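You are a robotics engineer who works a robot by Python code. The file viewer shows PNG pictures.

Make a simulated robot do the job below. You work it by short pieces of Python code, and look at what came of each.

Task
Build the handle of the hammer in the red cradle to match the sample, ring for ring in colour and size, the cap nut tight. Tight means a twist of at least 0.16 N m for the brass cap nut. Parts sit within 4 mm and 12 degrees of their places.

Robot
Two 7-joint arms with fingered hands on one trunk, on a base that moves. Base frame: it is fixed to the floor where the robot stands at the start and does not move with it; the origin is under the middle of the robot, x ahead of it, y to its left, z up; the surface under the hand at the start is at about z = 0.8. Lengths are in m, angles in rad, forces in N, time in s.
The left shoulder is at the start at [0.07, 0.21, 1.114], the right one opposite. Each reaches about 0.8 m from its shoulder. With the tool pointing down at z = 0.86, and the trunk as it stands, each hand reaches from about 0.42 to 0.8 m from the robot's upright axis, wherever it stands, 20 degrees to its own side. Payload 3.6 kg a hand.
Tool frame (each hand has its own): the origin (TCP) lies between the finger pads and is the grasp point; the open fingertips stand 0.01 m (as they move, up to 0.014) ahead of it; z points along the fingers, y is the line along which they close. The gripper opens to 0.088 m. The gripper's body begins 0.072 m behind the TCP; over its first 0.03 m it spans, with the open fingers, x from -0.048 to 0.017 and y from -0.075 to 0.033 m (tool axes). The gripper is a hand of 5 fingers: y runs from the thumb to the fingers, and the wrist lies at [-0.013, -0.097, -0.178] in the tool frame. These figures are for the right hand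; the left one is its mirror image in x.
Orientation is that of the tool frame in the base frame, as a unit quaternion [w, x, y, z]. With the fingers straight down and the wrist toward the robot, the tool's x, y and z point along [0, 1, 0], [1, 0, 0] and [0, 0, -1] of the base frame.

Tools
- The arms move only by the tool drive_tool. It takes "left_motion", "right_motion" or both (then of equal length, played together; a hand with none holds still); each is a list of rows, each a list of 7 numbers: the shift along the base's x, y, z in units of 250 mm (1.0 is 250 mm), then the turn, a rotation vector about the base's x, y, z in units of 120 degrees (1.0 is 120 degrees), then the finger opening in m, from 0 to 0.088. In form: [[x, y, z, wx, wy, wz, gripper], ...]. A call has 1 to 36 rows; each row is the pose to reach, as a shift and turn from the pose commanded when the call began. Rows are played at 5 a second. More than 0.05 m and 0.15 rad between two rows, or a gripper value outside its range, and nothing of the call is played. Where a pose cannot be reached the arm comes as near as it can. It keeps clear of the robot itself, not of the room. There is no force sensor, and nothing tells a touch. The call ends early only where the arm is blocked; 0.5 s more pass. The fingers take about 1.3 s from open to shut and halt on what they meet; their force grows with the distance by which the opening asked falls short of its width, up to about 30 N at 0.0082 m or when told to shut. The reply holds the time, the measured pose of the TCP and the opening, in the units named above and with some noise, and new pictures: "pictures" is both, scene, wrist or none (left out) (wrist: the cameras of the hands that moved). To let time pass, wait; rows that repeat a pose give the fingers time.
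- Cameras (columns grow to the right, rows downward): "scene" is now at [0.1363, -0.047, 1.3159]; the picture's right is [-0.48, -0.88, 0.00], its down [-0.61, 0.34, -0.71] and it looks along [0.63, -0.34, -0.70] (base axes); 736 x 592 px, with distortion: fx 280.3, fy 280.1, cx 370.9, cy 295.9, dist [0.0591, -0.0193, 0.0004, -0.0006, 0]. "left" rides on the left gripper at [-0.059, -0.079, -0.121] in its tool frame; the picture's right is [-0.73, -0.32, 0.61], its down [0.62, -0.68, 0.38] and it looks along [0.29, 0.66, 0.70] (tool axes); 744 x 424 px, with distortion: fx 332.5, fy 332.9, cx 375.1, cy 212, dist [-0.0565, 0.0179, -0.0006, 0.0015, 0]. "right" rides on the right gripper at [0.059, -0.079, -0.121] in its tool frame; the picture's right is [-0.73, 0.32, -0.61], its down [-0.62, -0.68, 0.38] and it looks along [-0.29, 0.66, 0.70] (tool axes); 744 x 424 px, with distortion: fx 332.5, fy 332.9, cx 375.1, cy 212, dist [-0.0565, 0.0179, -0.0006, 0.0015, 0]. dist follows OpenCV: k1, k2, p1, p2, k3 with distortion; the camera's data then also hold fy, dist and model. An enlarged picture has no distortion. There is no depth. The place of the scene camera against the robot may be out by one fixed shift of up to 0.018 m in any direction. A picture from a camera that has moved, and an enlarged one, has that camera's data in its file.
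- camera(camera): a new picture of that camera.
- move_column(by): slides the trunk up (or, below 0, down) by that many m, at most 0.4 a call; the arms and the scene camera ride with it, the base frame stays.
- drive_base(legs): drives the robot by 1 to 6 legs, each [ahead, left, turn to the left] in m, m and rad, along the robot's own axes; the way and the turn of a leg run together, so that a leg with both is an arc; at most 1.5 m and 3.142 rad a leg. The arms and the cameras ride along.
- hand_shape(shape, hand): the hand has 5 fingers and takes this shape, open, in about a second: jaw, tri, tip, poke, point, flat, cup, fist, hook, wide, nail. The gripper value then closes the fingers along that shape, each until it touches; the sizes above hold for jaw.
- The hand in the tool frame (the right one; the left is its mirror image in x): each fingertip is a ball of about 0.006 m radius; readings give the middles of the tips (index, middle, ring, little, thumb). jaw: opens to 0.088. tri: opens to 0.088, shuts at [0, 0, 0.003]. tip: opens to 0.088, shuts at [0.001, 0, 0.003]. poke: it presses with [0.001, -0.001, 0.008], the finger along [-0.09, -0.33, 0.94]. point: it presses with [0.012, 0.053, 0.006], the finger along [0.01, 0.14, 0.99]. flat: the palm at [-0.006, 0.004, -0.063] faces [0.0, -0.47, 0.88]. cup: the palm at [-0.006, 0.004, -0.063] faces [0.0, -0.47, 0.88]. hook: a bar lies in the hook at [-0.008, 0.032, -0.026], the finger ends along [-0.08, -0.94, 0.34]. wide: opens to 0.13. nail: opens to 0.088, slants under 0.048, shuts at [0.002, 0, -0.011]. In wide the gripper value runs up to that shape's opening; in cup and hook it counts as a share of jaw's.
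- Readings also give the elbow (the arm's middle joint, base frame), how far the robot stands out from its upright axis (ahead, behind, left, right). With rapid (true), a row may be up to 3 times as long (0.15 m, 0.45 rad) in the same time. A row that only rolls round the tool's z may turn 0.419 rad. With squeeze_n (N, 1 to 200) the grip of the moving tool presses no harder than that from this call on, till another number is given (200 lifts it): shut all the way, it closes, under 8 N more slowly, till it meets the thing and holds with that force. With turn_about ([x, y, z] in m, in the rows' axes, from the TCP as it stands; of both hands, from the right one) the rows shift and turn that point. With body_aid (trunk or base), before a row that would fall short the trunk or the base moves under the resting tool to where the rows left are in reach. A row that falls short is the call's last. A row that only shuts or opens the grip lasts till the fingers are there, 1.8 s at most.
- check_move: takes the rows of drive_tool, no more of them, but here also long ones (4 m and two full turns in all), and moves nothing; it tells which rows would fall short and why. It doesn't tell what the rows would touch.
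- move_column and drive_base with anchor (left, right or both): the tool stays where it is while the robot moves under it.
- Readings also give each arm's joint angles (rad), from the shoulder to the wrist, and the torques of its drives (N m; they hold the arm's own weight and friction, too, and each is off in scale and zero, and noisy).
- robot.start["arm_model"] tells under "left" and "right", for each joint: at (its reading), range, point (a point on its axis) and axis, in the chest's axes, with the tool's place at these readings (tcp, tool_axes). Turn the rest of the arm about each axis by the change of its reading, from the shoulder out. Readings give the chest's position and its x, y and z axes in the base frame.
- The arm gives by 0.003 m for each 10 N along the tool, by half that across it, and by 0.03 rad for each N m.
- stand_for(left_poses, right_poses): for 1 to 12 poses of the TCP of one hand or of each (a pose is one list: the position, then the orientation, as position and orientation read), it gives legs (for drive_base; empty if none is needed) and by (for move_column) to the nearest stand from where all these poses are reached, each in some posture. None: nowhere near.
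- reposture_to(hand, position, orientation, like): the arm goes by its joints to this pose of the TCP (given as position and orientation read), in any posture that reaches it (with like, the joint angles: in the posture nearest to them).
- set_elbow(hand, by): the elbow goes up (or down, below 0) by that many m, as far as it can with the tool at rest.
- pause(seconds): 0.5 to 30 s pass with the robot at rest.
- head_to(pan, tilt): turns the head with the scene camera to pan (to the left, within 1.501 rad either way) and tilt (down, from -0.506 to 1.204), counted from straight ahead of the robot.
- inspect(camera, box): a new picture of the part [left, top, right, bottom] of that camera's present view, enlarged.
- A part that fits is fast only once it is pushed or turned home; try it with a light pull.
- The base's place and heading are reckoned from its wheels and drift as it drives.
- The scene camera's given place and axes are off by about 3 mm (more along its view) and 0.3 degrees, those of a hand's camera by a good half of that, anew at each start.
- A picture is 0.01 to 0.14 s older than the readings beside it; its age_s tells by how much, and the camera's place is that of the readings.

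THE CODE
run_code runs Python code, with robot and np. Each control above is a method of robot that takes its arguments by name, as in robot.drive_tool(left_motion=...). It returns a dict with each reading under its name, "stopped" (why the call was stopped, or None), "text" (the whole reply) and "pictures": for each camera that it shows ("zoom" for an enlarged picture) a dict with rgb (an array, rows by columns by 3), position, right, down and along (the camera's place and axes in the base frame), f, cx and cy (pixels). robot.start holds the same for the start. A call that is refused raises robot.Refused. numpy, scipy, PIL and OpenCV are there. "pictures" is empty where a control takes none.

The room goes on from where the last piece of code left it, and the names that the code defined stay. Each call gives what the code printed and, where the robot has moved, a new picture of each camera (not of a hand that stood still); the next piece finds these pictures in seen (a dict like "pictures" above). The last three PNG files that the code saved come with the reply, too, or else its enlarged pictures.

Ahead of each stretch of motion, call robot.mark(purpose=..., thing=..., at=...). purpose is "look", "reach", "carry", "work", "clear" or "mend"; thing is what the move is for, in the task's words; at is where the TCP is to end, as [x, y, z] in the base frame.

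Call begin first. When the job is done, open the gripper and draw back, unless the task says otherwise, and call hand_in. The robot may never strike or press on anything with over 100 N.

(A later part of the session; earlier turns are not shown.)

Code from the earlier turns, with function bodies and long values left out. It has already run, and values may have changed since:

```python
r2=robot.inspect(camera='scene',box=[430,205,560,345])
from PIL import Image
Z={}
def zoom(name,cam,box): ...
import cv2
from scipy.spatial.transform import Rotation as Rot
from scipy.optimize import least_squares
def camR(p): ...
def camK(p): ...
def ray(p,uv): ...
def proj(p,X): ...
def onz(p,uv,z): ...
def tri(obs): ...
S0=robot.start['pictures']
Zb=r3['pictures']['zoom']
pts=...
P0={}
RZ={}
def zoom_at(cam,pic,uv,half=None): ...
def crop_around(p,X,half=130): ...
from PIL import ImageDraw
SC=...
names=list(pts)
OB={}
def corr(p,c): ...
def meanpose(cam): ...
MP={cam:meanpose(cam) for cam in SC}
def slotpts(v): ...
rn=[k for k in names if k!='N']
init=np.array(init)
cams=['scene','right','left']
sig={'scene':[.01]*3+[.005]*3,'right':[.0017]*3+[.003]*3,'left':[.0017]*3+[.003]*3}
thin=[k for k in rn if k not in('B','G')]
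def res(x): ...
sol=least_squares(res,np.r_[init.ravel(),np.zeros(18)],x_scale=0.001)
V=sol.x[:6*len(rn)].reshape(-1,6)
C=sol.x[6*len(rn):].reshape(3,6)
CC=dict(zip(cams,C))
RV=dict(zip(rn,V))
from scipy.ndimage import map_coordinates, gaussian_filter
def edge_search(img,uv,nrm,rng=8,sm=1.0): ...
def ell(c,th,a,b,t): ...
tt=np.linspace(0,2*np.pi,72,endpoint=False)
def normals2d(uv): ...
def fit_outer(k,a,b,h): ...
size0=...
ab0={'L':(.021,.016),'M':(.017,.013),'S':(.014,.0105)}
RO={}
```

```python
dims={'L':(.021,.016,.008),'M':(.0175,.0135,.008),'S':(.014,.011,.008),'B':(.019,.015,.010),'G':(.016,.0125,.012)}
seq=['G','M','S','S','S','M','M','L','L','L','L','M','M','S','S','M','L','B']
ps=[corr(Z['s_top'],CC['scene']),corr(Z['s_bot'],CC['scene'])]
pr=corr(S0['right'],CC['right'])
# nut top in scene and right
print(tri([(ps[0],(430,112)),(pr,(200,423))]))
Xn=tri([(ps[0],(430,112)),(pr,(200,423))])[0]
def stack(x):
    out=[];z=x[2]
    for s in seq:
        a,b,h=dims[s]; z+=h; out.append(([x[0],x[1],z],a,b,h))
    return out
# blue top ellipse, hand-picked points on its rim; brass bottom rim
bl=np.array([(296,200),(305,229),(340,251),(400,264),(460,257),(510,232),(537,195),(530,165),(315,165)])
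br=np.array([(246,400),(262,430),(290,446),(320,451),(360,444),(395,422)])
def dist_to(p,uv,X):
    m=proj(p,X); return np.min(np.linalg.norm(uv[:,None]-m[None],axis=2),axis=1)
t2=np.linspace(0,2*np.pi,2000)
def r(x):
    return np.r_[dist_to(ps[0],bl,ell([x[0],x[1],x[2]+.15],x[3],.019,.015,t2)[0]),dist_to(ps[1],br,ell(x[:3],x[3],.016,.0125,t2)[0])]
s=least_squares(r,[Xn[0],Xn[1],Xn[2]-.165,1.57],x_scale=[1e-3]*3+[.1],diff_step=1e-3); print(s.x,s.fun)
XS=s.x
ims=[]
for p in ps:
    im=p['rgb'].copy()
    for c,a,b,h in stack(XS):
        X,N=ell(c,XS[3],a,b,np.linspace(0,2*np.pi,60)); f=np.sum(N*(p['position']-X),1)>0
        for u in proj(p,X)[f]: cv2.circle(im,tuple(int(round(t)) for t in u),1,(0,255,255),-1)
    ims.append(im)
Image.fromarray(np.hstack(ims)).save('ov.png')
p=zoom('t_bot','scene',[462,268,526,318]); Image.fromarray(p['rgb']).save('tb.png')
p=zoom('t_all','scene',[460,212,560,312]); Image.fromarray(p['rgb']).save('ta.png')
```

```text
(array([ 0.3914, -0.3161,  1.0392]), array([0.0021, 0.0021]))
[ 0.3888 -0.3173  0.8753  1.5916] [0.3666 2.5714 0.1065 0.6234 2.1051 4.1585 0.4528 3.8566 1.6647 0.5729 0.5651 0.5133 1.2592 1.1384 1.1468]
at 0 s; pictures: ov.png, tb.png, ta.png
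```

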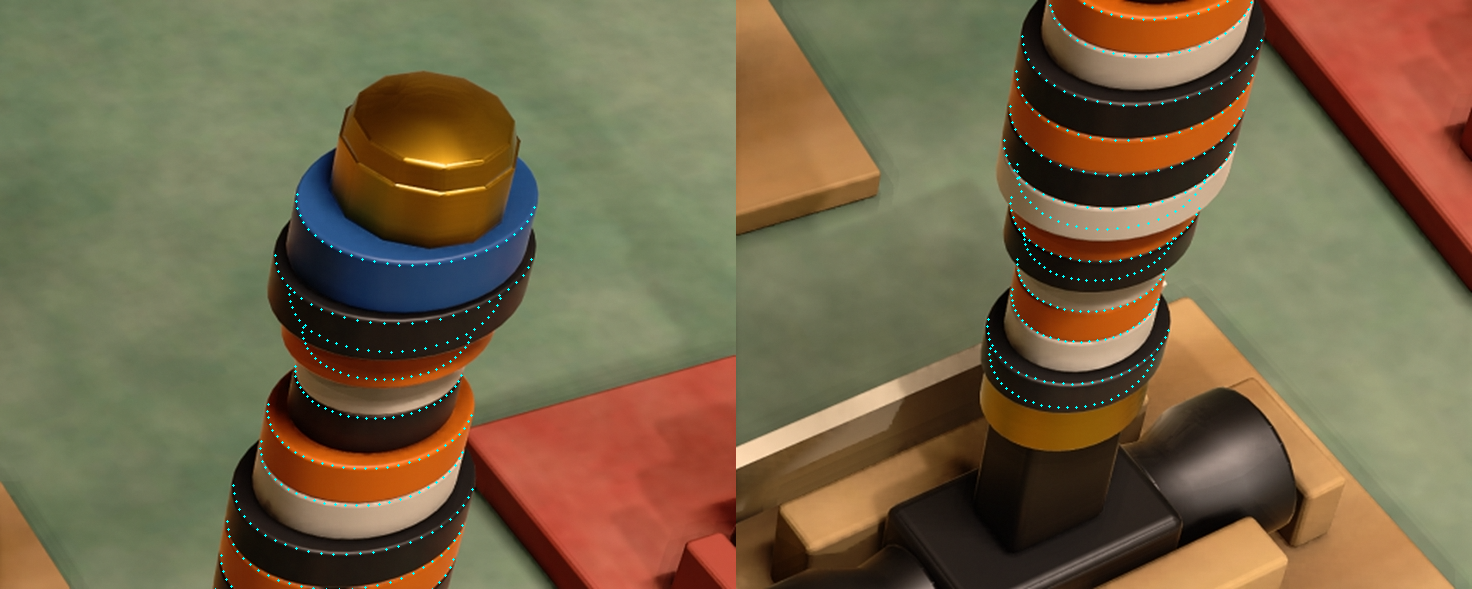

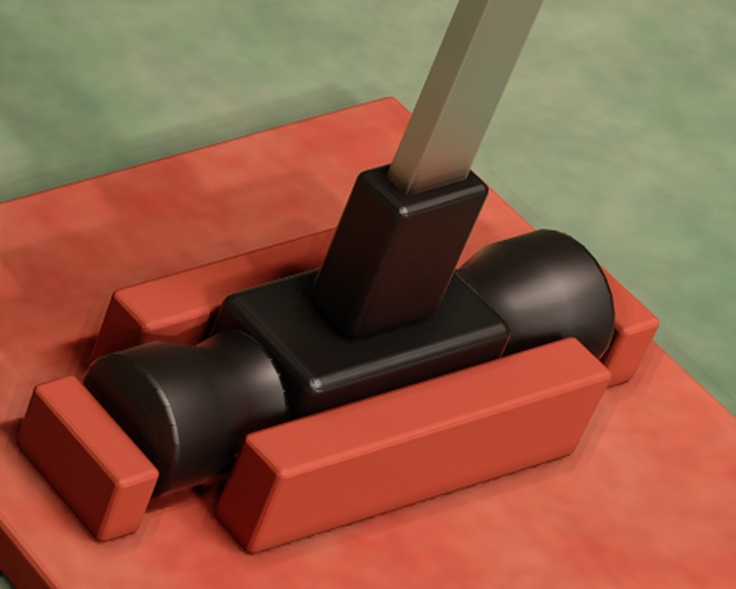

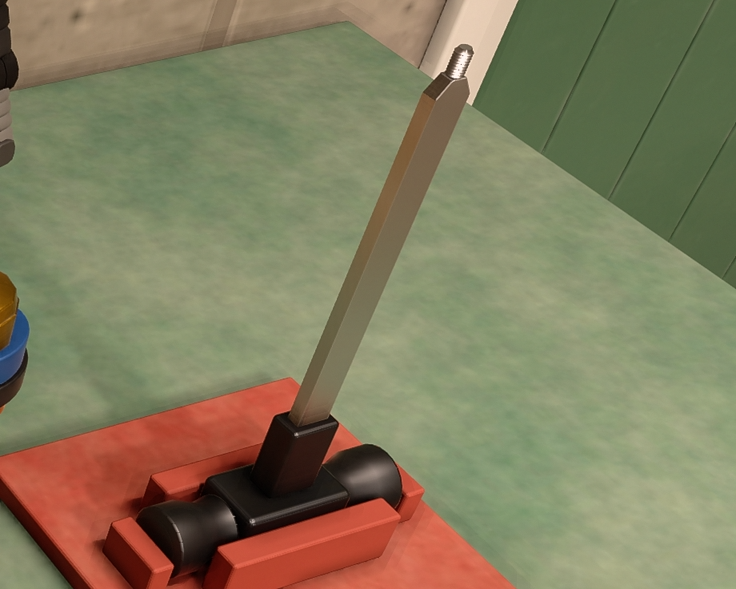

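```python
pb=corr(Z['t_bot'],CC['scene']); pt=corr(Z['t_top'],CC['scene']); psn=corr(S0['scene'],CC['scene'])
F=onz(pb,[(388,173),(408,193),(468,175)],XS[2]); print(F, np.linalg.norm(F[1]-F[0]),np.linalg.norm(F[2]-F[1]),np.degrees(np.arctan2(*(F[2]-F[1])[1::-1])))
T0=(F[0]+F[2])/2; print(T0)
def height_at(p,uv,xy):
    v=ray(p,uv); d=xy-p['position'][:2]; t=d@v[:2]/(v[:2]@v[:2]); X=p['position']+t*v; return X
print('stud top',height_at(pt,(388,91),T0[:2]),'stud base',height_at(pt,(366,147),T0[:2]),'shoulder',height_at(pt,((305+397)/2,(182+182)/2),T0[:2]))
zs=height_at(pt,((305+397)/2,182),T0[:2])[2]
G=onz(pt,[(305,182),(328,197),(397,182)],zs); print(G,np.linalg.norm(G[1]-G[0]),np.linalg.norm(G[2]-G[1]),np.degrees(np.arctan2(*(G[2]-G[1])[1::-1])))
E=onz(pb,[(247,437),(575,338),(281,472),(608,372)],0.835); print(E,np.degrees(np.arctan2(*(E[1]-E[0])[1::-1])),np.degrees(np.arctan2(*(E[3]-E[2])[1::-1])))
p2=corr(r2['pictures']['zoom'],CC['scene'])
E=onz(p2,[(165,357),(376,298),(560,476),(318,553)],0.81); print('red',E)
print('table',onz(psn,[(181,481),(648,311),(506,216),(200,279)],0.8))
print('board',onz(corr(Zb,CC['scene']),[(33,494),(40,230),(574,114),(697,308)],0.8045))
print('nut',tri([(corr(RZ['N',c],CC[c]),proj(RZ['N',c],P0['N']) ) for c in ['right','left']]))
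```

```text
[[ 0.4235 -0.5371  0.8753]
 [ 0.4174 -0.5361  0.8753]
 [ 0.4157 -0.5503  0.8753]] 0.0061634193786201585 0.014384656570828241 -96.93437669391912
[ 0.4196 -0.5437  0.8753]
stud top [ 0.4198 -0.5436  1.0334] stud base [ 0.4195 -0.5437  1.0234] shoulder [ 0.4196 -0.5437  1.017 ]
[[ 0.4231 -0.5371  1.017 ]
 [ 0.4181 -0.5366  1.017 ]
 [ 0.416  -0.5504  1.017 ]] 0.005070412611640093 0.013965626591205794 -98.68830485487715
[[ 0.407  -0.4991  0.835 ]
 [ 0.3961 -0.5778  0.835 ]
 [ 0.3969 -0.4981  0.835 ]
 [ 0.3861 -0.576   0.835 ]] -97.87545546030306 -97.88609870319735
red [[ 0.5076 -0.4765  0.81  ]
 [ 0.487  -0.6322  0.81  ]
 [ 0.3279 -0.6069  0.81  ]
 [ 0.352  -0.4505  0.81  ]]
table [[ 0.3736  0.1364  0.8   ]
 [ 0.2321 -0.8565  0.8   ]
 [ 0.7191 -0.9239  0.8   ]
 [ 0.8623  0.0686  0.8   ]]
board [[ 0.5626  0.0766  0.8045]
 [ 0.812   0.0428  0.8045]
 [ 0.7509 -0.3965  0.8045]
 [ 0.5007 -0.3599  0.8045]]
nut (array([ 0.5554, -0.2048,  0.8191]), array([0.0013, 0.0013]))
at 0 s; pictures: none, as the robot has not moved
```

```python
AM=robot.start['arm_model']
def fk(side,q,full=False):
    m=AM[side]; R=np.eye(3); t=np.zeros(3); Ps=[];As=[]
    for i in range(7):
        a=np.array(m['axis'][i]); a=a/np.linalg.norm(a); p=np.array(m['point'][i])
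        Ps.append(R@p+t); As.append(R@a)
        Ri=Rot.from_rotvec(a*(q[i]-m['at'][i])).as_matrix()
        t=R@(p-Ri@p)+t; R=R@Ri
    X=R@np.array(m['tcp'])+t; Rt=R@np.array(m['tool_axes']).T
    return (X,Rt,np.array(Ps),np.array(As)) if full else (X,Rt)
X,Rt,Ps,As=fk('right',AM['right']['at'],True)
print(np.linalg.norm(Ps[3]-Ps[1]),np.linalg.norm(Ps[5]-Ps[3]),Rt.T@(Ps[5]-X),Rt.T@(Ps[6]-X),Rt.T@As[6])
def Rdown(yaw):
    y=np.array([np.cos(yaw),np.sin(yaw),0]); z=np.array([0,0,-1.]); return np.c_[np.cross(y,z),y,z]
def quat(R): q=Rot.from_matrix(R).as_quat(); return [q[3],q[0],q[1],q[2]]
def Rq(q): return Rot.from_quat([q[1],q[2],q[3],q[0]]).as_matrix()
order=['G','K6','W1','O4','W3','K4','O5','W4','K3','O3','K2','W5','O2','K5','W2','O1','K1','B']
gy={k:((np.degrees(RO[k][2])-90+60)%180-60) for k in rn}
print(gy)
cur=np.array(robot.start['right_position']); 
for k in ['G','O1']:
    d=(np.r_[RO[k][:2],0.815]-cur)/.25
    r=robot.check_move(right_motion=[[d[0],d[1],0,0,0,gy[k]/120,0.05],[*d,0,0,gy[k]/120,0.05]]); print(r)
poses=[list(np.r_[RO[k][:2],0.815])+quat(Rdown(np.radians(gy[k]))) for k in ['K1','B','O1','K5','K4','O4','W4','O2','W3','K6']]+[[.42,-.544,1.06]+quat(Rdown(np.radians(-8)))]
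print(robot.stand_for(right_poses=poses))
p=zoom('base','scene',[250,430,560,592]); 
```

```text
0.3081919045010755 0.2926969422457296 [-0.0126 -0.0969 -0.1779] [-0.0126 -0.0638 -0.1339] [0.0001 0.6018 0.7987]
{'K1': np.float64(40.539912324827526), 'K2': np.float64(79.00157386362562), 'K3': np.float64(9.848366018096385), 'K4': np.float64(25.904524585379647), 'K5': np.float64(100.63430153699312), 'K6': np.float64(63.731181352965166), 'B': np.float64(98.50994840102624), 'O1': np.float64(90.27313296211906), 'O2': np.float64(80.00339049049498), 'O3': np.float64(32.126399961288456), 'O4': np.float64(53.31796835015061), 'O5': np.float64(21.8224585640597), 'W1': np.float64(0.7684976320923909), 'W2': np.float64(83.16105672514308), 'W3': np.float64(-53.56173510302327), 'W4': np.float64(57.47257871860674), 'W5': np.float64(-3.549565215912338), 'G': np.float64(45.97501662750423)}
{'stopped': None, 'text': 'right hand would fall short: row 2 (row 2: joint 1, 5 at its end (1 is at the shoulder); short by 0.014 m and 0.0 rad; another posture of the arm reaches the last pose; with body_aid the robot looks for a place from which the rows are in reach)\nright fingertips at the last pose, as now bent (base frame): [[0.614, -0.227, 0.814], [0.625, -0.236, 0.813], [0.635, -0.246, 0.816], [0.643, -0.257, 0.832], [0.549, -0.302, 0.815]]', 'right hand would fall short': 'row 2 (row 2: joint 1, 5 at its end (1 is at the shoulder); short by 0.014 m and 0.0 rad; another posture of the arm reaches the last pose; with body_aid the robot looks for a place from which the rows are in reach)', 'right fingertips at the last pose, as now bent (base frame)': [[0.614, -0.227, 0.814], [0.625, -0.236, 0.813], [0.635, -0.246, 0.816], [0.643, -0.257, 0.832], [0.549, -0.302, 0.815]], 'pictures': {}}
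{'stopped': None, 'text': 'right hand would fall short: row 1, 2 (row 1: joint 1, 2 at its end (1 is at the shoulder); short by 0.108 m and 0.471 rad; no clear posture reaches the last pose from here; it does with the base 0.1 m ahead and 0.0 to the left; with body_aid the robot looks for a place from which the rows are in reach)\nright fingertips at the last pose, as now bent (base frame): [[0.685, -0.013, 0.814], [0.699, -0.012, 0.813], [0.713, -0.012, 0.816], [0.726, -0.014, 0.832], [0.69, -0.112, 0.815]]', 'right hand would fall short': 'row 1, 2 (row 1: joint 1, 2 at its end (1 is at the shoulder); short by 0.108 m and 0.471 rad; no clear posture reaches the last pose from here; it does with the base 0.1 m ahead and 0.0 to the left; with body_aid the robot looks for a place from which the rows are in reach)', 'right fingertips at the last pose, as now bent (base frame)': [[0.685, -0.013, 0.814], [0.699, -0.012, 0.813], [0.713, -0.012, 0.816], [0.726, -0.014, 0.832], [0.69, -0.112, 0.815]], 'pictures': {}}
{'stopped': None, 'text': 'legs: [[0.0, -0.225, 0.0], [0.0, 0.0, 1.047]]\nby: -0.1', 'legs': [[0.0, -0.225, 0.0], [0.0, 0.0, 1.047]], 'by': -0.1, 'pictures': {}}
at 0 s; pictures: scene, 067_zoom.png
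```

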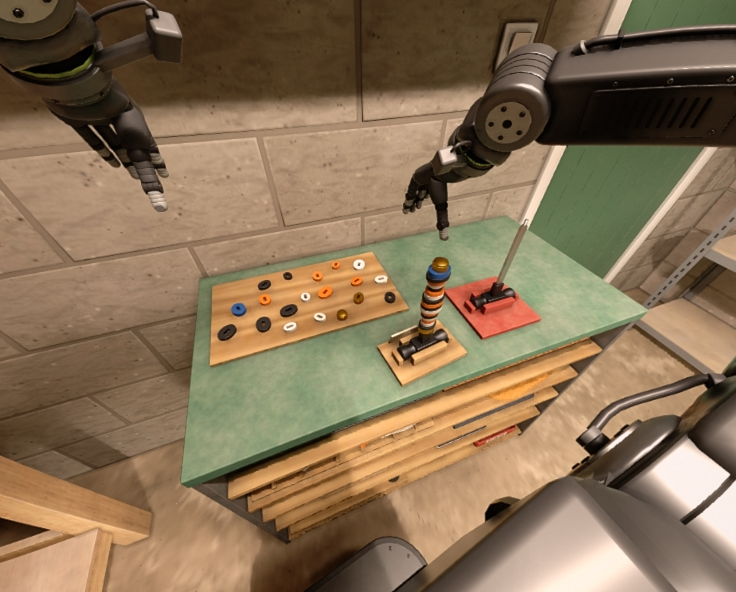

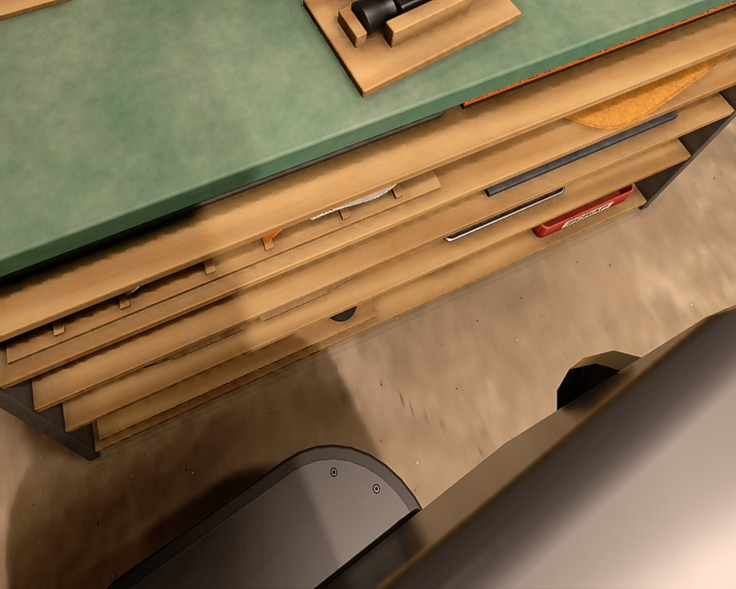

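```python
pz=corr(Z['base'],CC['scene'])
print('cabinet feet',onz(pz,[(98,457),(645,207)],0.0))
for z in (0.1,0.2,0.3,0.4):
    print(z,onz(pz,[(110,585),(290,455),(335,447),(390,465),(420,508),(580,357),(620,352),(557,400)],z)[:,:2].round(3).tolist())
def jac(side,q):
    X,R,Ps,As=fk(side,q,True)
    return X,R,Ps,np.r_[np.cross(As,X-Ps).T,As.T]
import time
# fast FK
def mkfk(side):
    m=AM[side]; A=np.array(m['axis']); A/=np.linalg.norm(A,axis=1)[:,None]; P=np.array(m['point']); at=np.array(m['at'])
    Ks=np.array([[[0,-a[2],a[1]],[a[2],0,-a[0]],[-a[1],a[0],0]] for a in A]); K2=Ks@Ks; tc=np.array(m['tcp']); TA=np.array(m['tool_axes']).T
    u,s,vt=np.linalg.svd(TA); TA=u@vt
    def f(q):
        q=np.atleast_2d(q); n=len(q); d=q-at
        R=np.tile(np.eye(3),(n,1,1)); t=np.zeros((n,3)); Ps=np.zeros((n,7,3)); As=np.zeros((n,7,3))
        for i in range(7):
            Ps[:,i]=R@P[i]+t; As[:,i]=R@A[i]
            Ri=np.eye(3)+np.sin(d[:,i])[:,None,None]*Ks[i]+(1-np.cos(d[:,i]))[:,None,None]*K2[i]
            t=np.einsum('nij,nj->ni',R,P[i]-Ri@P[i])+t; R=R@Ri
        return R@tc+t,R@TA,Ps,As
    return f
FK={s:mkfk(s) for s in AM}
LIM={s:np.array(AM[s]['range']) for s in AM}
def ikbatch(side,Xt,Rt,q0,it=40):
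    q=q0.copy(); lo,hi=LIM[side].T
    for _ in range(it):
        X,R,Ps,As=FK[side](q)
        e=np.c_[Xt-X,0.3*Rot.from_matrix(Rt@R.transpose(0,2,1)).as_rotvec()]
        J=np.concatenate([np.cross(As,X[:,None]-Ps),0.3*As],2).transpose(0,2,1)
        dq=np.einsum('nji,nj->ni',J,np.linalg.solve(J@J.transpose(0,2,1)+1e-4*np.eye(6),e[...,None])[...,0])
        dq*=np.minimum(1,0.4/(np.abs(dq).max(1)+1e-9))[:,None]
        q=np.clip(q+dq,lo,hi)
    X,R,Ps,As=FK[side](q)
    err=np.linalg.norm(np.c_[Xt-X,0.3*Rot.from_matrix(Rt@R.transpose(0,2,1)).as_rotvec()],axis=1)
    return q,err,Ps
rng=np.random.default_rng(0)
def chest(st): 
    Rz=Rot.from_rotvec([0,0,st[2]]).as_matrix(); return np.array([st[0],st[1],1.114+st[3]]),Rz
def allsol(side,st,X,R,n=120):
    c,Rz=chest(st); lo,hi=LIM[side].T
    q0=lo+(hi-lo)*rng.random((n,7))
    q,e,Ps=ikbatch(side,np.tile(Rz.T@(X-c),(n,1)),np.tile(Rz.T@R,(n,1,1)),q0)
    ok=e<5e-4
    return q[ok],Ps[ok]@Rz.T+c
t=time.time()
for X,y in [([.42,-.544,1.04],-8),([.586,-.267,.812],46),([.577,-.09,.812],0)]:
    q,Ps=allsol('right',(0,0,0,0),np.array(X),Rdown(np.radians(y)),300)
    o=np.argsort(Ps[:,3,2]); print(X,len(q))
    for i in o[::max(1,len(o)//10)]: print('  ',q[i].round(2),Ps[i,3].round(3))
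print(time.time()-t)
```

```text
cabinet feet [[ 0.3743  0.1257  0.    ]
 [ 0.2383 -0.8601  0.    ]]
0.1 [[0.232, 0.135], [0.234, -0.117], [0.212, -0.174], [0.161, -0.23], [0.108, -0.24], [0.128, -0.544], [0.104, -0.6], [0.107, -0.477]]
0.2 [[0.224, 0.119], [0.226, -0.112], [0.206, -0.165], [0.159, -0.215], [0.11, -0.224], [0.129, -0.503], [0.107, -0.555], [0.109, -0.442]]
0.3 [[0.216, 0.103], [0.218, -0.106], [0.2, -0.155], [0.157, -0.201], [0.112, -0.209], [0.129, -0.463], [0.109, -0.51], [0.111, -0.407]]
0.4 [[0.208, 0.088], [0.209, -0.101], [0.193, -0.145], [0.155, -0.186], [0.114, -0.194], [0.13, -0.422], [0.112, -0.464], [0.114, -0.372]]
[0.42, -0.544, 1.04] 99
   [-0.69  1.41  1.15  1.73  1.42 -1.4   0.13] [ 0.061 -0.516  1.089]
   [-1.13  1.42  1.52  1.73  1.48 -1.32  0.14] [ 0.053 -0.517  1.106]
   [-1.15  1.42  1.54  1.73  1.48 -1.32  0.14] [ 0.053 -0.517  1.107]
   [ 1.52  1.73 -1.21  1.73 -1.6   1.25 -2.99] [ 0.046 -0.516  1.126]
   [ 1.    1.8  -0.8   1.73  1.64 -1.12  0.15] [ 0.037 -0.513  1.158]
   [ 2.08  0.05  1.68  1.73 -1.4  -1.41 -1.68] [ 0.335 -0.254  1.26 ]
   [ 2.08  0.05  1.68  1.73 -1.4  -1.41 -1.68] [ 0.335 -0.254  1.26 ]
   [2.08 0.05 1.68 1.73 1.74 1.41 1.46] [ 0.335 -0.254  1.26 ]
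   [ 0.21  2.25 -0.57  1.73 -0.84  0.6   3.  ] [ 0.053 -0.458  1.295]
   [ 0.05  2.41 -0.63  1.73  2.75 -0.48 -0.46] [ 0.079 -0.427  1.332]
   [-0.03  2.49 -0.67  1.73 -0.1   0.45  2.45] [ 0.096 -0.41   1.347]
[0.586, -0.267, 0.812] 112
   [ 0.61  0.52 -0.22  1.39  1.   -1.41 -0.66] [ 0.246 -0.357  0.912]
   [ 0.63  0.57 -0.29  1.39  1.05 -1.37 -0.63] [ 0.245 -0.369  0.92 ]
   [ 0.69  0.7  -0.49  1.39  1.2  -1.24 -0.57] [ 0.243 -0.396  0.944]
   [ 0.76  0.78 -0.66  1.39  1.3  -1.14 -0.54] [ 0.244 -0.412  0.965]
   [ 1.06  0.93 -1.19  1.39  1.58 -0.89 -0.5 ] [ 0.252 -0.438  1.024]
   [ 1.31  0.95 -1.57  1.39 -1.37  0.74  2.62] [ 0.261 -0.443  1.063]
   [ 1.57 -0.34  1.99  1.39 -1.02 -1.4  -2.02] [ 0.365 -0.13   1.103]
   [ 1.7   0.87 -2.21  1.39  2.24 -0.5  -0.71] [ 0.283 -0.429  1.126]
   [ 1.85  0.78 -2.48  1.39 -0.51  0.4   2.18] [ 0.296 -0.411  1.156]
   [ 1.81 -0.18  2.4   1.39 -1.32 -1.13 -2.14] [ 0.369 -0.173  1.165]
   [ 1.88 -0.08  2.57  1.39  1.68  1.    0.97] [ 0.367 -0.199  1.186]
[0.577, -0.09, 0.812] 55
   [ 0.85  0.46 -0.99  1.67 -2.71  1.41 -2.21] [ 0.294 -0.323  0.939]
   [ 0.97  0.51 -1.16  1.67  0.52 -1.36  1.04] [ 0.306 -0.337  0.967]
   [ 1.06  0.54 -1.28  1.67 -2.57  1.31 -2.02] [ 0.314 -0.343  0.987]
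   [ 1.15  0.56 -1.41  1.67  0.63 -1.26  1.19] [ 0.321 -0.348  1.008]
   [ 1.27  0.57 -1.56  1.67 -2.46  1.2  -1.86] [ 0.33  -0.35   1.034]
   [ 1.51  0.54 -1.89  1.67  0.79 -1.06  1.46] [ 0.344 -0.342  1.089]
   [ 1.62  0.5  -2.04  1.67 -2.3   0.97 -1.6 ] [ 0.35  -0.332  1.117]
   [ 1.66  0.48 -2.1   1.67 -2.28  0.94 -1.56] [ 0.352 -0.327  1.126]
   [ 1.77  0.41 -2.26  1.67  0.9  -0.85  1.68] [ 0.356 -0.31   1.155]
   [ 1.92  0.26 -2.5   1.67  0.95 -0.68  1.86] [ 0.358 -0.272  1.195]
   [ 1.95  0.21 -2.57  1.67  0.96 -0.63  1.92] [ 0.358 -0.258  1.205]
0.3733096122741699
at 0 s; pictures: none, as the robot has not moved
```

```python
def rotm(a,th):
    a=np.broadcast_to(a,(len(th),3)); return Rot.from_rotvec(a*th[:,None]).as_matrix()
def wrap(x,c=0): return (x-c+np.pi)%(2*np.pi)-np.pi+c
def sub1(a,p,q):
    p=p-(p@a)[...,None]*a; q=q-(q@a)[...,None]*a
    return np.arctan2(np.cross(p,q)@a,np.sum(p*q,-1))
def euler3(a1,a2,a3,R,sgn):
    q=R@a3; p=np.broadcast_to(a3,q.shape); c=a1@a2
    al=(c*(p@a2)-(q@a1))/(c*c-1); be=(c*(q@a1)-(p@a2))/(c*c-1); cr=np.cross(a1,a2)
    g2=(1-al**2-be**2-2*al*be*c)/(cr@cr); z=al[:,None]*a1+be[:,None]*a2+sgn*np.sqrt(np.maximum(g2,0))[:,None]*cr
    t2=sub1(a2,p,z); t1=sub1(a1,z,q)
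    R3=(rotm(a1,t1)@rotm(a2,t2)).transpose(0,2,1)@R
    w=np.cross(a3,a2); t3=sub1(a3,np.broadcast_to(w,q.shape),R3@w)
    return np.c_[t1,t2,t3]
def mkik(side):
    m=AM[side]; A=np.array(m['axis']); A/=np.linalg.norm(A,axis=1)[:,None]; P=np.array(m['point']); at=np.array(m['at'])
    X0,R0,_,_=FK[side](at); X0=X0[0];R0=R0[0]; S=P[1]; W=P[5]; wt=R0.T@(W-X0); lo,hi=LIM[side].T
    g=np.linspace(0.3,hi[3],400); Wg=rotm(A[3],g-at[3])@(W-P[3])+P[3]; dg=np.linalg.norm(Wg-S,axis=1); j0=np.argmax(dg)
    def f(X,R,sw):
        Wt=X+R@wt; d=np.linalg.norm(Wt-S)
        if d>dg[j0] or d<dg[-1]: return None
        q4=np.interp(-d,-dg[j0:],g[j0:]); R4=rotm(A[3],np.array([q4-at[3]]))[0]
        u0=R4@(W-P[3])+P[3]-S; u0/=np.linalg.norm(u0); e0=P[3]-S; e0=e0-(e0@u0)*u0; e0/=np.linalg.norm(e0)
        u=(Wt-S)/d; up=np.array([0,0,1.]); up=up-(up@u)*u; up/=np.linalg.norm(up); out=np.cross(u,up)*(1 if side=='right' else -1)
        e=np.cos(sw)[:,None]*up+np.sin(sw)[:,None]*out   # sw=0 elbow up, 90deg out, 180 down
        F=np.stack([np.broadcast_to(u,e.shape),e,np.cross(u,e)],-1); Rs=F@np.c_[u0,e0,np.cross(u0,e0)].T
        Rw=(Rs@R4).transpose(0,2,1)@(R@R0.T); mid=(lo+hi)/2
        qs=[wrap(euler3(A[0],A[1],A[2],Rs,s)+at[:3],mid[:3]) for s in(1,-1)]
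        qw=[wrap(euler3(A[4],A[5],A[6],Rw,s)+at[4:],mid[4:]) for s in(1,-1)]
        qs.sort(key=lambda a:a[0,1]); qw.sort(key=lambda a:a[0,1])
        return qs,q4,qw,Rs@(P[3]-S)+S,Wt,S
    return f
IK={s:mkik(s) for s in AM}
SW=np.radians(np.arange(0,151,5.))
def segdist(A,B,xy,ztop):
    t=np.linspace(0,1,12)[None,:,None]; A=np.atleast_2d(A);B=np.atleast_2d(B)
    Pp=A[:,None]*(1-t)+B[:,None]*t
    return np.sqrt(np.sum((Pp[...,:2]-xy)**2,-1)+np.maximum(Pp[...,2]-ztop,0)**2).min(1)
SAMP=np.array([.389,-.317]); TANG=np.array([.4196,-.5437])
def evalpose(side,st,X,R,obst=True):
    c,Rz=chest(st); o=IK[side](Rz.T@(X-c),Rz.T@R,SW)
    if o is None: return None
    qs,q4,qw,E,W,S=o; lo,hi=LIM[side].T
    E=E@Rz.T+c; W=Rz@W+c; S=Rz@S+c
    ms=[np.minimum(q-lo[:3],hi[:3]-q).min(1) for q in qs]; mw=[np.minimum(q-lo[4:],hi[4:]-q).min(1) for q in qw]
    cl=np.minimum(np.minimum(segdist(S,E,SAMP,1.04),segdist(E,W,SAMP,1.04))-0.075,np.minimum(segdist(S,E,TANG,1.033),segdist(E,W,TANG,1.033))-0.06)
    return dict(qs=qs,q4=q4,qw=qw,E=E,W=W,S=S,ms=ms,mw=mw,cl=cl,m4=min(q4-0.45,hi[3]-q4))
o=evalpose('right',(0,0,0,0),np.array([.586,-.267,.812]),Rdown(np.radians(46)))
for i in range(0,len(SW),3): print(np.degrees(SW[i]).round(),o['qs'][0][i].round(2),o['qs'][1][i].round(2),round(o['q4'],2),o['qw'][0][i].round(2),o['E'][i].round(3),o['cl'][i].round(3))
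i=12;print(FK['right'](np.r_[o['qs'][0][i],o['q4'],o['qw'][0][i]])[:2])
```

```text
0.0 [2.01 0.26 3.02] [-1.14  2.88 -0.12] 1.39 [-1.96 -0.62 -2.09] [ 0.347 -0.292  1.214] 0.002
15.0 [ 2.01  0.43 -3.06] [-1.13  2.72  0.08] 1.39 [-2.32 -0.47 -1.91] [ 0.333 -0.333  1.208] -0.001
30.0 [ 1.97  0.59 -2.84] [-1.17  2.55  0.31] 1.39 [-2.84 -0.38 -1.56] [ 0.317 -0.371  1.192] -0.003
45.0 [ 1.89  0.74 -2.58] [-1.26  2.41  0.56] 1.39 [ 2.81 -0.38 -1.09] [ 0.301 -0.403  1.166] -0.003
60.0 [ 1.73  0.86 -2.26] [-1.41  2.28  0.88] 1.39 [ 2.3  -0.48 -0.75] [ 0.285 -0.426  1.132] -0.002
75.0 [ 1.5   0.94 -1.88] [-1.64  2.2   1.27] 1.39 [ 1.95 -0.62 -0.57] [ 0.27  -0.44   1.092] -0.0
90.0 [ 1.22  0.95 -1.45] [-1.92  2.19  1.7 ] 1.39 [ 1.7  -0.79 -0.51] [ 0.258 -0.442  1.05 ] -0.001
105.0 [ 0.96  0.9  -1.03] [-2.18  2.24  2.11] 1.39 [ 1.5  -0.96 -0.5 ] [ 0.249 -0.433  1.007] -0.005
120.0 [ 0.78  0.79 -0.69] [3.92 2.35 2.45] 1.39 [ 1.32 -1.13 -0.53] [ 0.244 -0.414  0.968] -0.014
135.0 [ 0.66  0.65 -0.41] [3.81 2.49 2.73] 1.39 [ 1.14 -1.29 -0.59] [ 0.243 -0.386  0.934] -0.027
150.0 [ 0.61  0.5  -0.17] [3.75 2.65 2.97] 1.39 [ 0.96 -1.44 -0.68] [ 0.247 -0.35   0.908] -0.042
(array([[ 0.586, -0.267, -0.302]]), array([[[-0.7193,  0.6947,  0.    ],
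        [ 0.6947,  0.7193,  0.    ],
        [ 0.    , -0.    , -1.    ]]]))
at 0 s; pictures: none, as the robot has not moved
```

```python
EA=np.array([0.3736,0.1364]); EB=np.array([0.2321,-0.8565]); et=(EB-EA)/np.linalg.norm(EB-EA); en=np.array([-et[1],et[0]])
print(en)
def support(psi):
    d=np.array([[np.cos(psi),np.sin(psi)],[-np.sin(psi),np.cos(psi)]])@en
    return (0.12*abs(d[0]) if d[0]>0 else 0.16*abs(d[0]))+0.13*abs(d[1])+0.115
def stand(s,psi,col,gap=0.04):
    p=EA+et*s-en*(support(psi)+gap); return (p[0],p[1],psi,col)
XY={k:RO[k][:2] for k in rn}; XY['N']=np.array([.5555,-.2075])
def score(side,st,X,R,br=(0,0)):
    o=evalpose(side,st,X,R)
    if o is None: return -9,None
    sc=np.minimum(np.minimum(o['ms'][br[0]],o['mw'][br[1]]),o['m4'])/0.2
    sc=np.minimum(sc,o['cl']/0.04); sc=np.minimum(sc,np.abs(o['qw'][br[1]][:,1])/0.3)
    i=np.argmax(sc); return sc[i],i
out=[]
t=time.time()
for psi in np.radians([-8,10,25,40,55]):
  for s in [0.05,0.15,0.25,0.35,0.45]:
    for col in [-0.05,0.05,0.12,0.19]:
        st=stand(s,psi,col); scs=[]
        for k in rn:
            scs.append(max(score('right',st,np.r_[XY[k],.812],Rdown(np.radians(y)))[0] for y in [gy[k],gy[k]+(180 if gy[k]<0 else -180)]))
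        tg=score('right',st,np.r_[TANG,1.05],Rdown(np.radians(-8)))[0]
        scs=np.array(scs); out.append((int((scs>0.4).sum()),round(np.degrees(psi)),s,col,round(tg,2),np.round(st[:2],3),[(k,round(v,1)) for k,v in zip(rn,scs) if v<=0.4]))
print(time.time()-t)
for o in sorted(out,key=lambda o:-o[0])[:25]: print(str(o).replace('np.float64',''))
```

```text
[ 0.99   -0.1411]
6.1055827140808105
(17, 40, 0.25, 0.05, (-0.47), array([ 0.01 , -0.064]), [('O3', (0.2))])
(17, 40, 0.25, 0.12, (0.14), array([ 0.01 , -0.064]), [('K5', (-0.4))])
(17, 40, 0.35, 0.05, (-0.47), array([-0.004, -0.163]), [('K5', (-9.0))])
(17, 55, 0.35, 0.05, (-0.45), array([ 0.002, -0.164]), [('K5', (0.4))])
(17, 55, 0.35, 0.12, (0.15), array([ 0.002, -0.164]), [('K5', (-0.1))])
(16, 25, 0.25, 0.05, (-0.28), array([ 0.015, -0.065]), [('K5', (-9.0)), ('O2', (0.3))])
(16, 40, 0.35, 0.12, (0.02), array([-0.004, -0.163]), [('K5', (-9.0)), ('B', (-9.0))])
(16, 55, 0.45, 0.05, (-0.66), array([-0.012, -0.263]), [('K5', (-9.0)), ('K6', (0.3))])
(16, 55, 0.45, 0.12, (-0.04), array([-0.012, -0.263]), [('K5', (-9.0)), ('B', (-9.0))])
(15, 40, 0.05, 0.12, (-0.24), array([0.038, 0.134]), [('O4', (-9.0)), ('W4', (-9.0)), ('W5', (-0.6))])
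(15, 40, 0.15, 0.05, (-0.5), array([0.024, 0.035]), [('O4', (0.4)), ('W3', (0.2)), ('W4', (0.3))])
(15, 40, 0.15, 0.12, (0.05), array([0.024, 0.035]), [('O3', (0.4)), ('O4', (-9.0)), ('W4', (-9.0))])
(15, 55, 0.15, 0.19, (0.26), array([0.03 , 0.034]), [('O4', (-9.0)), ('W4', (-9.0)), ('W5', (-0.1))])
(15, 55, 0.35, 0.19, (0.72), array([ 0.002, -0.164]), [('K5', (-9.0)), ('B', (-9.0)), ('O2', (0.0))])
(14, 25, 0.05, 0.12, (0.2), array([0.043, 0.133]), [('O4', (-9.0)), ('O5', (0.1)), ('W4', (-9.0)), ('W5', (-0.2))])
(14, 25, 0.05, 0.19, (0.74), array([0.043, 0.133]), [('K5', (-9.0)), ('O2', (-9.0)), ('O4', (-9.0)), ('W4', (-9.0))])
(14, 40, 0.05, 0.05, (-0.87), array([0.038, 0.134]), [('O4', (-9.0)), ('O5', (0.3)), ('W4', (-9.0)), ('W5', (-0.8))])
(14, 40, 0.05, 0.19, (0.32), array([0.038, 0.134]), [('K5', (0.2)), ('O2', (-9.0)), ('O4', (-9.0)), ('W4', (-9.0))])
(14, 40, 0.15, 0.19, (0.58), array([0.024, 0.035]), [('K5', (-9.0)), ('O2', (-9.0)), ('O4', (-9.0)), ('W4', (-9.0))])
(14, 40, 0.45, 0.05, -9, array([-0.018, -0.262]), [('K5', (-9.0)), ('K6', (0.2)), ('B', (-9.0)), ('O1', (-9.0))])
(14, 55, 0.05, 0.12, -9, array([0.045, 0.133]), [('K6', (-0.0)), ('O4', (-9.0)), ('W4', (-9.0)), ('W5', (-0.1))])
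(14, 55, 0.05, 0.19, -9, array([0.045, 0.133]), [('O4', (-9.0)), ('O5', (-0.7)), ('W4', (-9.0)), ('W5', (0.1))])
(14, 55, 0.15, 0.12, (-0.25), array([0.03 , 0.034]), [('O4', (-9.0)), ('O5', (0.2)), ('W4', (-9.0)), ('W5', (-0.8))])
(14, 55, 0.25, 0.12, (-0.07), array([ 0.016, -0.065]), [('O3', (0.2)), ('O5', (0.4)), ('W5', (-0.1)), ('G', (-0.3))])
(13, 10, 0.25, 0.05, (-0.02), array([ 0.032, -0.067]), [('K5', (-9.0)), ('B', (-9.0)), ('O1', (-9.0)), ('O2', (-9.0)), ('O4', (0.2))])
at 0 s; pictures: none, as the robot has not moved
```

```python
def show(side,st,X,y,step=3):
    o=evalpose(side,st,np.array(X),Rdown(np.radians(y)))
    if o is None: print('none'); return
    for i in range(0,len(SW),step): print(np.degrees(SW[i]).round(),o['qs'][0][i].round(2),o['qs'][1][i].round(2),round(o['q4'],2),o['qw'][0][i].round(2),o['E'][i].round(3),o['cl'][i].round(3))
st=stand(.3,np.radians(45),.12); print(st)
for y in (-8,-98,82):
    print(y); show('right',st,[*TANG,1.05],y)
```

```text
(np.float64(0.0035789750509077622), np.float64(-0.11389875561316545), np.float64(0.7853981633974483), 0.12)
-8
0.0 [3.41 0.53 1.07] [ 0.26  2.61 -2.07] 2.09 [-1.77 -0.57 -2.31] [ 0.267 -0.395  1.475] 0.158
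15.0 [3.63 0.42 1.11] [ 0.49  2.72 -2.03] 2.09 [-2.04 -0.35 -2.14] [ 0.208 -0.417  1.466] 0.158
30.0 [3.84 0.33 1.17] [ 0.7   2.81 -1.97] 2.09 [-2.81 -0.19 -1.48] [ 0.152 -0.437  1.442] 0.158
45.0 [-2.22  0.25  1.25] [ 0.92  2.89 -1.89] 2.09 [ 2.31 -0.26 -0.42] [ 0.105 -0.454  1.403] 0.158
60.0 [-2.01  0.19  1.34] [ 1.14  2.95 -1.8 ] 2.09 [ 1.88 -0.46 -0.09] [ 0.068 -0.467  1.353] 0.158
75.0 [-1.79  0.15  1.44] [ 1.36  2.99 -1.7 ] 2.09 [ 1.68 -0.69 -0.  ] [ 0.045 -0.474  1.294] 0.158
90.0 [-1.56  0.14  1.55] [ 1.58  3.   -1.59] 2.09 [ 1.55 -0.92  0.01] [ 0.037 -0.476  1.231] 0.158
105.0 [-1.34  0.15  1.66] [ 1.8   3.   -1.48] 2.09 [ 1.43 -1.15 -0.01] [ 0.044 -0.472  1.168] 0.158
120.0 [-1.12  0.18  1.77] [ 2.02  2.96 -1.38] 2.09 [ 1.33 -1.37 -0.06] [ 0.067 -0.463  1.109] 0.158
135.0 [-0.9   0.23  1.86] [ 2.24  2.91 -1.28] 2.09 [ 1.21 -1.59 -0.12] [ 0.103 -0.448  1.059] 0.155
150.0 [-0.68  0.3   1.95] [ 2.46  2.84 -1.2 ] 2.09 [ 1.07 -1.8  -0.22] [ 0.15 -0.43  1.02] 0.143
-98
0.0 [3.15 0.53 1.54] [ 0.01  2.61 -1.6 ] 2.21 [ 1.51 -0.49  2.44] [ 0.323 -0.344  1.485] 0.155
15.0 [3.42 0.52 1.54] [ 0.28  2.62 -1.6 ] 2.21 [ 1.43 -0.73  2.39] [ 0.276 -0.39   1.476] 0.155
30.0 [3.68 0.52 1.54] [ 0.54  2.62 -1.61] 2.21 [ 1.36 -0.97  2.34] [ 0.231 -0.431  1.451] 0.155
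45.0 [3.94 0.51 1.53] [ 0.8   2.63 -1.61] 2.21 [ 1.28 -1.2   2.27] [ 0.193 -0.467  1.41 ] 0.155
60.0 [-2.08  0.5   1.54] [ 1.06  2.64 -1.61] 2.21 [ 1.2  -1.42  2.19] [ 0.163 -0.494  1.358] 0.155
75.0 [-1.82  0.49  1.54] [ 1.32  2.65 -1.6 ] 2.21 [ 1.09 -1.64  2.09] [ 0.144 -0.511  1.297] 0.155
90.0 [-1.56  0.49  1.55] [ 1.58  2.65 -1.6 ] 2.21 [ 0.96 -1.85  1.97] [ 0.136 -0.516  1.231] 0.155
105.0 [-1.3   0.48  1.55] [ 1.84  2.66 -1.59] 2.21 [ 0.8  -2.03  1.81] [ 0.142 -0.509  1.165] 0.149
120.0 [-1.05  0.48  1.56] [ 2.1   2.66 -1.58] 2.21 [ 0.58 -2.18  1.59] [ 0.159 -0.49   1.104] 0.135
135.0 [-0.79  0.48  1.57] [ 2.35  2.66 -1.57] 2.21 [ 0.3  -2.28  1.32] [ 0.188 -0.462  1.052] 0.114
150.0 [-0.53  0.48  1.58] [ 2.61  2.66 -1.56] 2.21 [-0.02 -2.32  1.  ] [ 0.225 -0.425  1.011] 0.081
82
0.0 [3.48 0.81 1.11] [ 0.34  2.33 -2.03] 1.48 [-2.78 -1.36 -2.71] [ 0.314 -0.439  1.411] 0.158
15.0 [3.7  0.74 1.15] [ 0.56  2.4  -1.99] 1.48 [-3.01 -1.32 -2.53] [ 0.273 -0.46   1.405] 0.158
30.0 [3.91 0.67 1.22] [ 0.77  2.47 -1.93] 1.48 [ 3.04 -1.31 -2.34] [ 0.234 -0.479  1.387] 0.158
45.0 [-2.17  0.62  1.29] [ 0.98  2.52 -1.85] 1.48 [ 2.8  -1.35 -2.16] [ 0.201 -0.496  1.359] 0.158
60.0 [-1.96  0.58  1.37] [ 1.18  2.56 -1.77] 1.48 [ 2.58 -1.43 -1.99] [ 0.175 -0.509  1.321] 0.158
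75.0 [-1.76  0.55  1.46] [ 1.38  2.59 -1.68] 1.48 [ 2.38 -1.54 -1.85] [ 0.159 -0.517  1.278] 0.158
90.0 [-1.56  0.54  1.55] [ 1.58  2.6  -1.59] 1.48 [ 2.2  -1.68 -1.73] [ 0.153 -0.519  1.231] 0.155
105.0 [-1.36  0.55  1.65] [ 1.78  2.6  -1.49] 1.48 [ 2.02 -1.83 -1.64] [ 0.158 -0.515  1.184] 0.147
120.0 [-1.16  0.57  1.74] [ 1.98  2.57 -1.4 ] 1.48 [ 1.86 -2.   -1.57] [ 0.174 -0.507  1.141] 0.133
135.0 [-0.96  0.6   1.82] [ 2.19  2.54 -1.32] 1.48 [ 1.69 -2.18 -1.53] [ 0.199 -0.493  1.104] 0.114
150.0 [-0.75  0.65  1.9 ] [ 2.39  2.49 -1.24] 1.48 [ 1.5  -2.36 -1.52] [ 0.232 -0.476  1.075] 0.092
at 0 s; pictures: none, as the robot has not moved
```

```python
YS=np.arange(-110,131,10.)
def yawscores(side,st,X,br=(0,0)):
    return np.array([score(side,st,X,Rdown(np.radians(y)),br)[0] for y in YS])
def rate(st,side='right',thr=0.5):
    tg=np.minimum(yawscores(side,st,np.r_[TANG,1.07]),yawscores(side,st,np.r_[TANG,1.0]))
    devs={}
    if tg.max()<thr: return None,tg
    for k in rn:
        ps=yawscores(side,st,np.r_[XY[k],.812]); best=None
        for dev in sorted(np.arange(-90,91,5),key=abs):
            for m in (0,-180,180):
                y=gy[k]+m+dev
                if YS[0]<=y<=YS[-1] and np.interp(y,YS,ps)>thr and np.interp(-7.9+dev,YS,tg)>thr: best=(dev,round(y)); break
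            if best: break
        devs[k]=best
    return devs,tg
out=[];t=time.time()
for psi in np.radians([-8,5,18,30]):
  for s in [0.2,0.28,0.36,0.44]:
    for col in [0.0,0.07,0.14]:
        st=stand(s,psi,col,0.035); d,tg=rate(st)
        if d is None: continue
        cost=sum(200 if v is None else abs(v[0]) for v in d.values())
        out.append((cost,round(np.degrees(psi)),s,col,np.round(st[:2],3),(YS[tg>.5].min(),YS[tg>.5].max()),{k:v for k,v in d.items() if v is None or v[0]!=0}))
print(time.time()-t)
for o in sorted(out,key=lambda o:o[0])[:14]: print(str(o).replace('np.float64','').replace('np.int64',''))
```

```text
22.912214756011963
((430), 5, 0.2, 0.14, array([ 0.052, -0.02 ]), ((-70.0), (70.0)), {'K4': None, 'K5': ((70), -9), 'B': ((-40), 59), 'O1': ((-30), 60), 'O2': ((-35), 45), 'O4': ((-30), 23), 'W4': ((-25), 32)})
((580), -8, 0.2, 0.07, array([ 0.078, -0.023]), ((-30.0), (50.0)), {'K4': ((-10), 16), 'K5': None, 'B': ((55), -26), 'O1': ((45), -45), 'O2': ((40), -60), 'O4': None, 'W2': ((-10), 73), 'W4': ((-20), 37)})
((715), 18, 0.28, 0.14, array([ 0.022, -0.096]), ((-110.0), (90.0)), {'K1': ((10), 51), 'K2': ((10), 89), 'K3': ((10), 20), 'K4': None, 'K5': ((-80), 21), 'K6': ((10), 74), 'B': ((-65), 34), 'O1': ((-65), 25), 'O2': ((-65), 15), 'O3': ((10), 42), 'O4': ((-65), -12), 'O5': ((10), 32), 'W1': ((10), 11), 'W2': ((10), 93), 'W3': ((10), -44), 'W4': ((-65), -8), 'W5': ((10), 6), 'G': ((10), 56)})
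((965), 5, 0.28, 0.14, array([ 0.041, -0.099]), ((-30.0), (80.0)), {'K4': None, 'K5': None, 'B': None, 'O1': ((80), -10), 'O2': ((60), -40), 'O4': None, 'W2': ((-5), 78), 'W4': ((-20), 37)})
((980), 5, 0.2, 0.07, array([ 0.052, -0.02 ]), ((-90.0), (60.0)), {'K1': ((45), 86), 'K2': ((45), 124), 'K3': ((45), 55), 'K4': None, 'K5': ((45), -34), 'K6': ((45), 109), 'B': ((45), -36), 'O1': ((45), -45), 'O2': ((45), -55), 'O3': ((45), 77), 'O4': ((60), -67), 'O5': ((45), 67), 'W1': ((45), 46), 'W2': ((45), -52), 'W3': ((45), -9), 'W4': ((45), -78), 'W5': ((45), 41), 'G': ((45), 91)})
((1110), -8, 0.2, 0.0, array([ 0.078, -0.023]), ((20.0), (40.0)), {'K1': ((30), 71), 'K2': ((50), -51), 'K3': ((30), 40), 'K4': None, 'K5': ((40), -39), 'K6': ((30), 94), 'B': ((50), -31), 'O1': ((40), -50), 'O2': ((30), -70), 'O3': ((30), 62), 'O4': None, 'O5': ((30), 52), 'W1': ((30), 31), 'W2': ((30), -67), 'W3': ((30), -24), 'W4': None, 'W5': ((30), 26), 'G': ((30), 76)})
((1335), 5, 0.28, 0.07, array([ 0.041, -0.099]), ((50.0), (70.0)), {'K1': None, 'K2': ((55), -46), 'K3': ((55), 65), 'K4': None, 'K5': ((70), -9), 'K6': ((55), 119), 'B': ((70), -11), 'O1': ((60), -30), 'O2': ((55), -45), 'O3': ((55), 87), 'O4': ((75), -52), 'O5': ((55), 77), 'W1': ((55), 56), 'W2': ((55), -42), 'W3': ((55), 1), 'W4': ((55), -68), 'W5': ((55), 51), 'G': ((55), 101)})
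((1415), -8, 0.2, 0.14, array([ 0.078, -0.023]), ((-30.0), (50.0)), {'K4': None, 'K5': None, 'B': None, 'O1': None, 'O2': None, 'O4': None, 'W2': ((-15), 68), 'W4': None})
((1545), -8, 0.28, 0.14, array([ 0.067, -0.103]), ((-20.0), (70.0)), {'K1': None, 'K2': ((-10), 69), 'K4': None, 'K5': None, 'B': None, 'O1': None, 'O2': None, 'O4': None, 'W2': ((50), -47), 'W4': ((85), -38)})
((1685), -8, 0.28, 0.07, array([ 0.067, -0.103]), ((0.0), (40.0)), {'K1': ((5), 46), 'K2': None, 'K3': ((5), 15), 'K4': None, 'K5': None, 'K6': ((5), 69), 'B': None, 'O1': None, 'O2': None, 'O3': ((5), 37), 'O4': None, 'O5': ((5), 27), 'W1': ((5), 6), 'W2': ((40), -57), 'W3': ((5), -49), 'W4': None, 'W5': ((5), 1), 'G': ((5), 51)})
((1785), 5, 0.36, 0.14, array([ 0.029, -0.178]), ((0.0), (80.0)), {'K1': None, 'K2': None, 'K3': ((5), 15), 'K4': None, 'K5': None, 'K6': ((5), 69), 'B': None, 'O1': None, 'O2': None, 'O3': ((5), 37), 'O4': None, 'O5': ((5), 27), 'W1': ((5), 6), 'W2': ((65), -32), 'W3': ((5), -49), 'W4': ((80), -43), 'W5': ((5), 1), 'G': ((5), 51)})
((1805), 18, 0.2, 0.14, array([ 0.034, -0.017]), ((-110.0), (-90.0)), {'K1': ((-80), -39), 'K2': ((-80), -1), 'K3': ((-80), -70), 'K4': None, 'K5': ((-80), 21), 'K6': None, 'B': ((-80), 19), 'O1': ((-80), 10), 'O2': ((-80), 0), 'O3': ((-80), -48), 'O4': ((-80), -27), 'O5': ((-80), -58), 'W1': ((-80), 101), 'W2': ((-80), 3), 'W3': None, 'W4': ((-80), -23), 'W5': ((-80), -84), 'G': ((-85), -39)})
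((2040), 18, 0.44, 0.14, array([-0.   , -0.255]), ((30.0), (100.0)), {'K1': None, 'K2': None, 'K3': ((35), 45), 'K4': None, 'K5': None, 'K6': ((35), 99), 'B': None, 'O1': None, 'O2': None, 'O3': ((35), 67), 'O4': None, 'O5': ((35), 57), 'W1': ((35), 36), 'W2': ((80), -17), 'W3': ((35), -19), 'W4': ((80), -43), 'W5': ((35), 31), 'G': ((35), 81)})
((2070), 18, 0.36, 0.14, array([ 0.011, -0.176]), ((70.0), (100.0)), {'K1': None, 'K2': ((70), -31), 'K3': ((70), 80), 'K4': None, 'K5': None, 'K6': None, 'B': None, 'O1': None, 'O2': ((70), -30), 'O3': ((80), -68), 'O4': ((90), -37), 'O5': ((70), 92), 'W1': ((70), 71), 'W2': ((70), -27), 'W3': ((70), 16), 'W4': ((70), -53), 'W5': ((70), 66), 'G': ((70), 116)})
at 0 s; pictures: none, as the robot has not moved
```

```python
gy={k:((np.degrees(RO[k][2])-90+90)%180-90) for k in rn}
YS=np.arange(-140,101,10.)
out=[];t=time.time()
for psi in np.radians([-25,-40,-55,-70]):
  for s in [0.25,0.33,0.41,0.49]:
    for col in [0.0,0.07,0.14,0.2]:
        st=stand(s,psi,col,0.035); d,tg=rate(st,'left')
        if d is None: continue
        cost=sum(200 if v is None else abs(v[0]) for v in d.values())
        out.append((cost,round(np.degrees(psi)),s,col,np.round(st[:2],3),(YS[tg>.5].min(),YS[tg>.5].max()),{k:v for k,v in d.items() if v is None or v[0]!=0}))
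print(time.time()-t)
for o in sorted(out,key=lambda o:o[0])[:14]: print(str(o).replace('np.float64','').replace('np.int64',''))
```

```text
70.26238441467285
((0), -55, 0.33, 0.07, array([ 0.003, -0.144]), ((-140.0), (-10.0)), {})
((0), -55, 0.41, 0.07, array([-0.008, -0.223]), ((-140.0), (-10.0)), {})
((5), -70, 0.25, 0.14, array([ 0.02 , -0.066]), ((-140.0), (-10.0)), {'W4': ((-5), 52)})
((15), -40, 0.41, 0.0, array([-0.002, -0.224]), ((-140.0), (10.0)), {'K1': ((-5), 36), 'O3': ((-5), 27), 'W4': ((-5), 52)})
((15), -40, 0.41, 0.07, array([-0.002, -0.224]), ((-140.0), (20.0)), {'K5': ((10), -69), 'O2': ((-5), 75)})
((15), -55, 0.33, 0.14, array([ 0.003, -0.144]), ((-140.0), (0.0)), {'K5': ((5), -74), 'W4': ((-10), 47)})
((25), -25, 0.41, 0.0, array([ 0.016, -0.227]), ((-140.0), (0.0)), {'K5': ((5), -74), 'O2': ((5), -95), 'O4': ((-5), 48), 'W4': ((-10), 47)})
((25), -40, 0.49, 0.07, array([-0.013, -0.303]), ((-140.0), (20.0)), {'K5': ((-25), 76)})
((25), -55, 0.25, 0.07, array([ 0.015, -0.065]), ((-140.0), (-10.0)), {'O4': ((-5), 48), 'W4': ((-20), 37)})
((25), -55, 0.41, 0.14, array([-0.008, -0.223]), ((-140.0), (0.0)), {'K5': ((-25), 76)})
((30), -40, 0.33, 0.07, array([ 0.01 , -0.145]), ((-140.0), (0.0)), {'O4': ((-10), 43), 'W4': ((-20), 37)})
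((35), -25, 0.49, 0.07, array([ 0.005, -0.306]), ((-140.0), (20.0)), {'K5': ((30), -49), 'O2': ((-5), 75)})
((35), -40, 0.49, 0.0, array([-0.013, -0.303]), ((-140.0), (20.0)), {'K2': ((10), -91), 'K5': ((10), -69), 'B': ((5), -76), 'O1': ((5), -85), 'W4': ((-5), 52)})
((40), -25, 0.49, 0.0, array([ 0.005, -0.306]), ((-140.0), (20.0)), {'K5': ((20), -59), 'B': ((5), -76), 'O1': ((5), -85), 'O2': ((10), -90)})
at 0 s; pictures: none, as the robot has not moved
```

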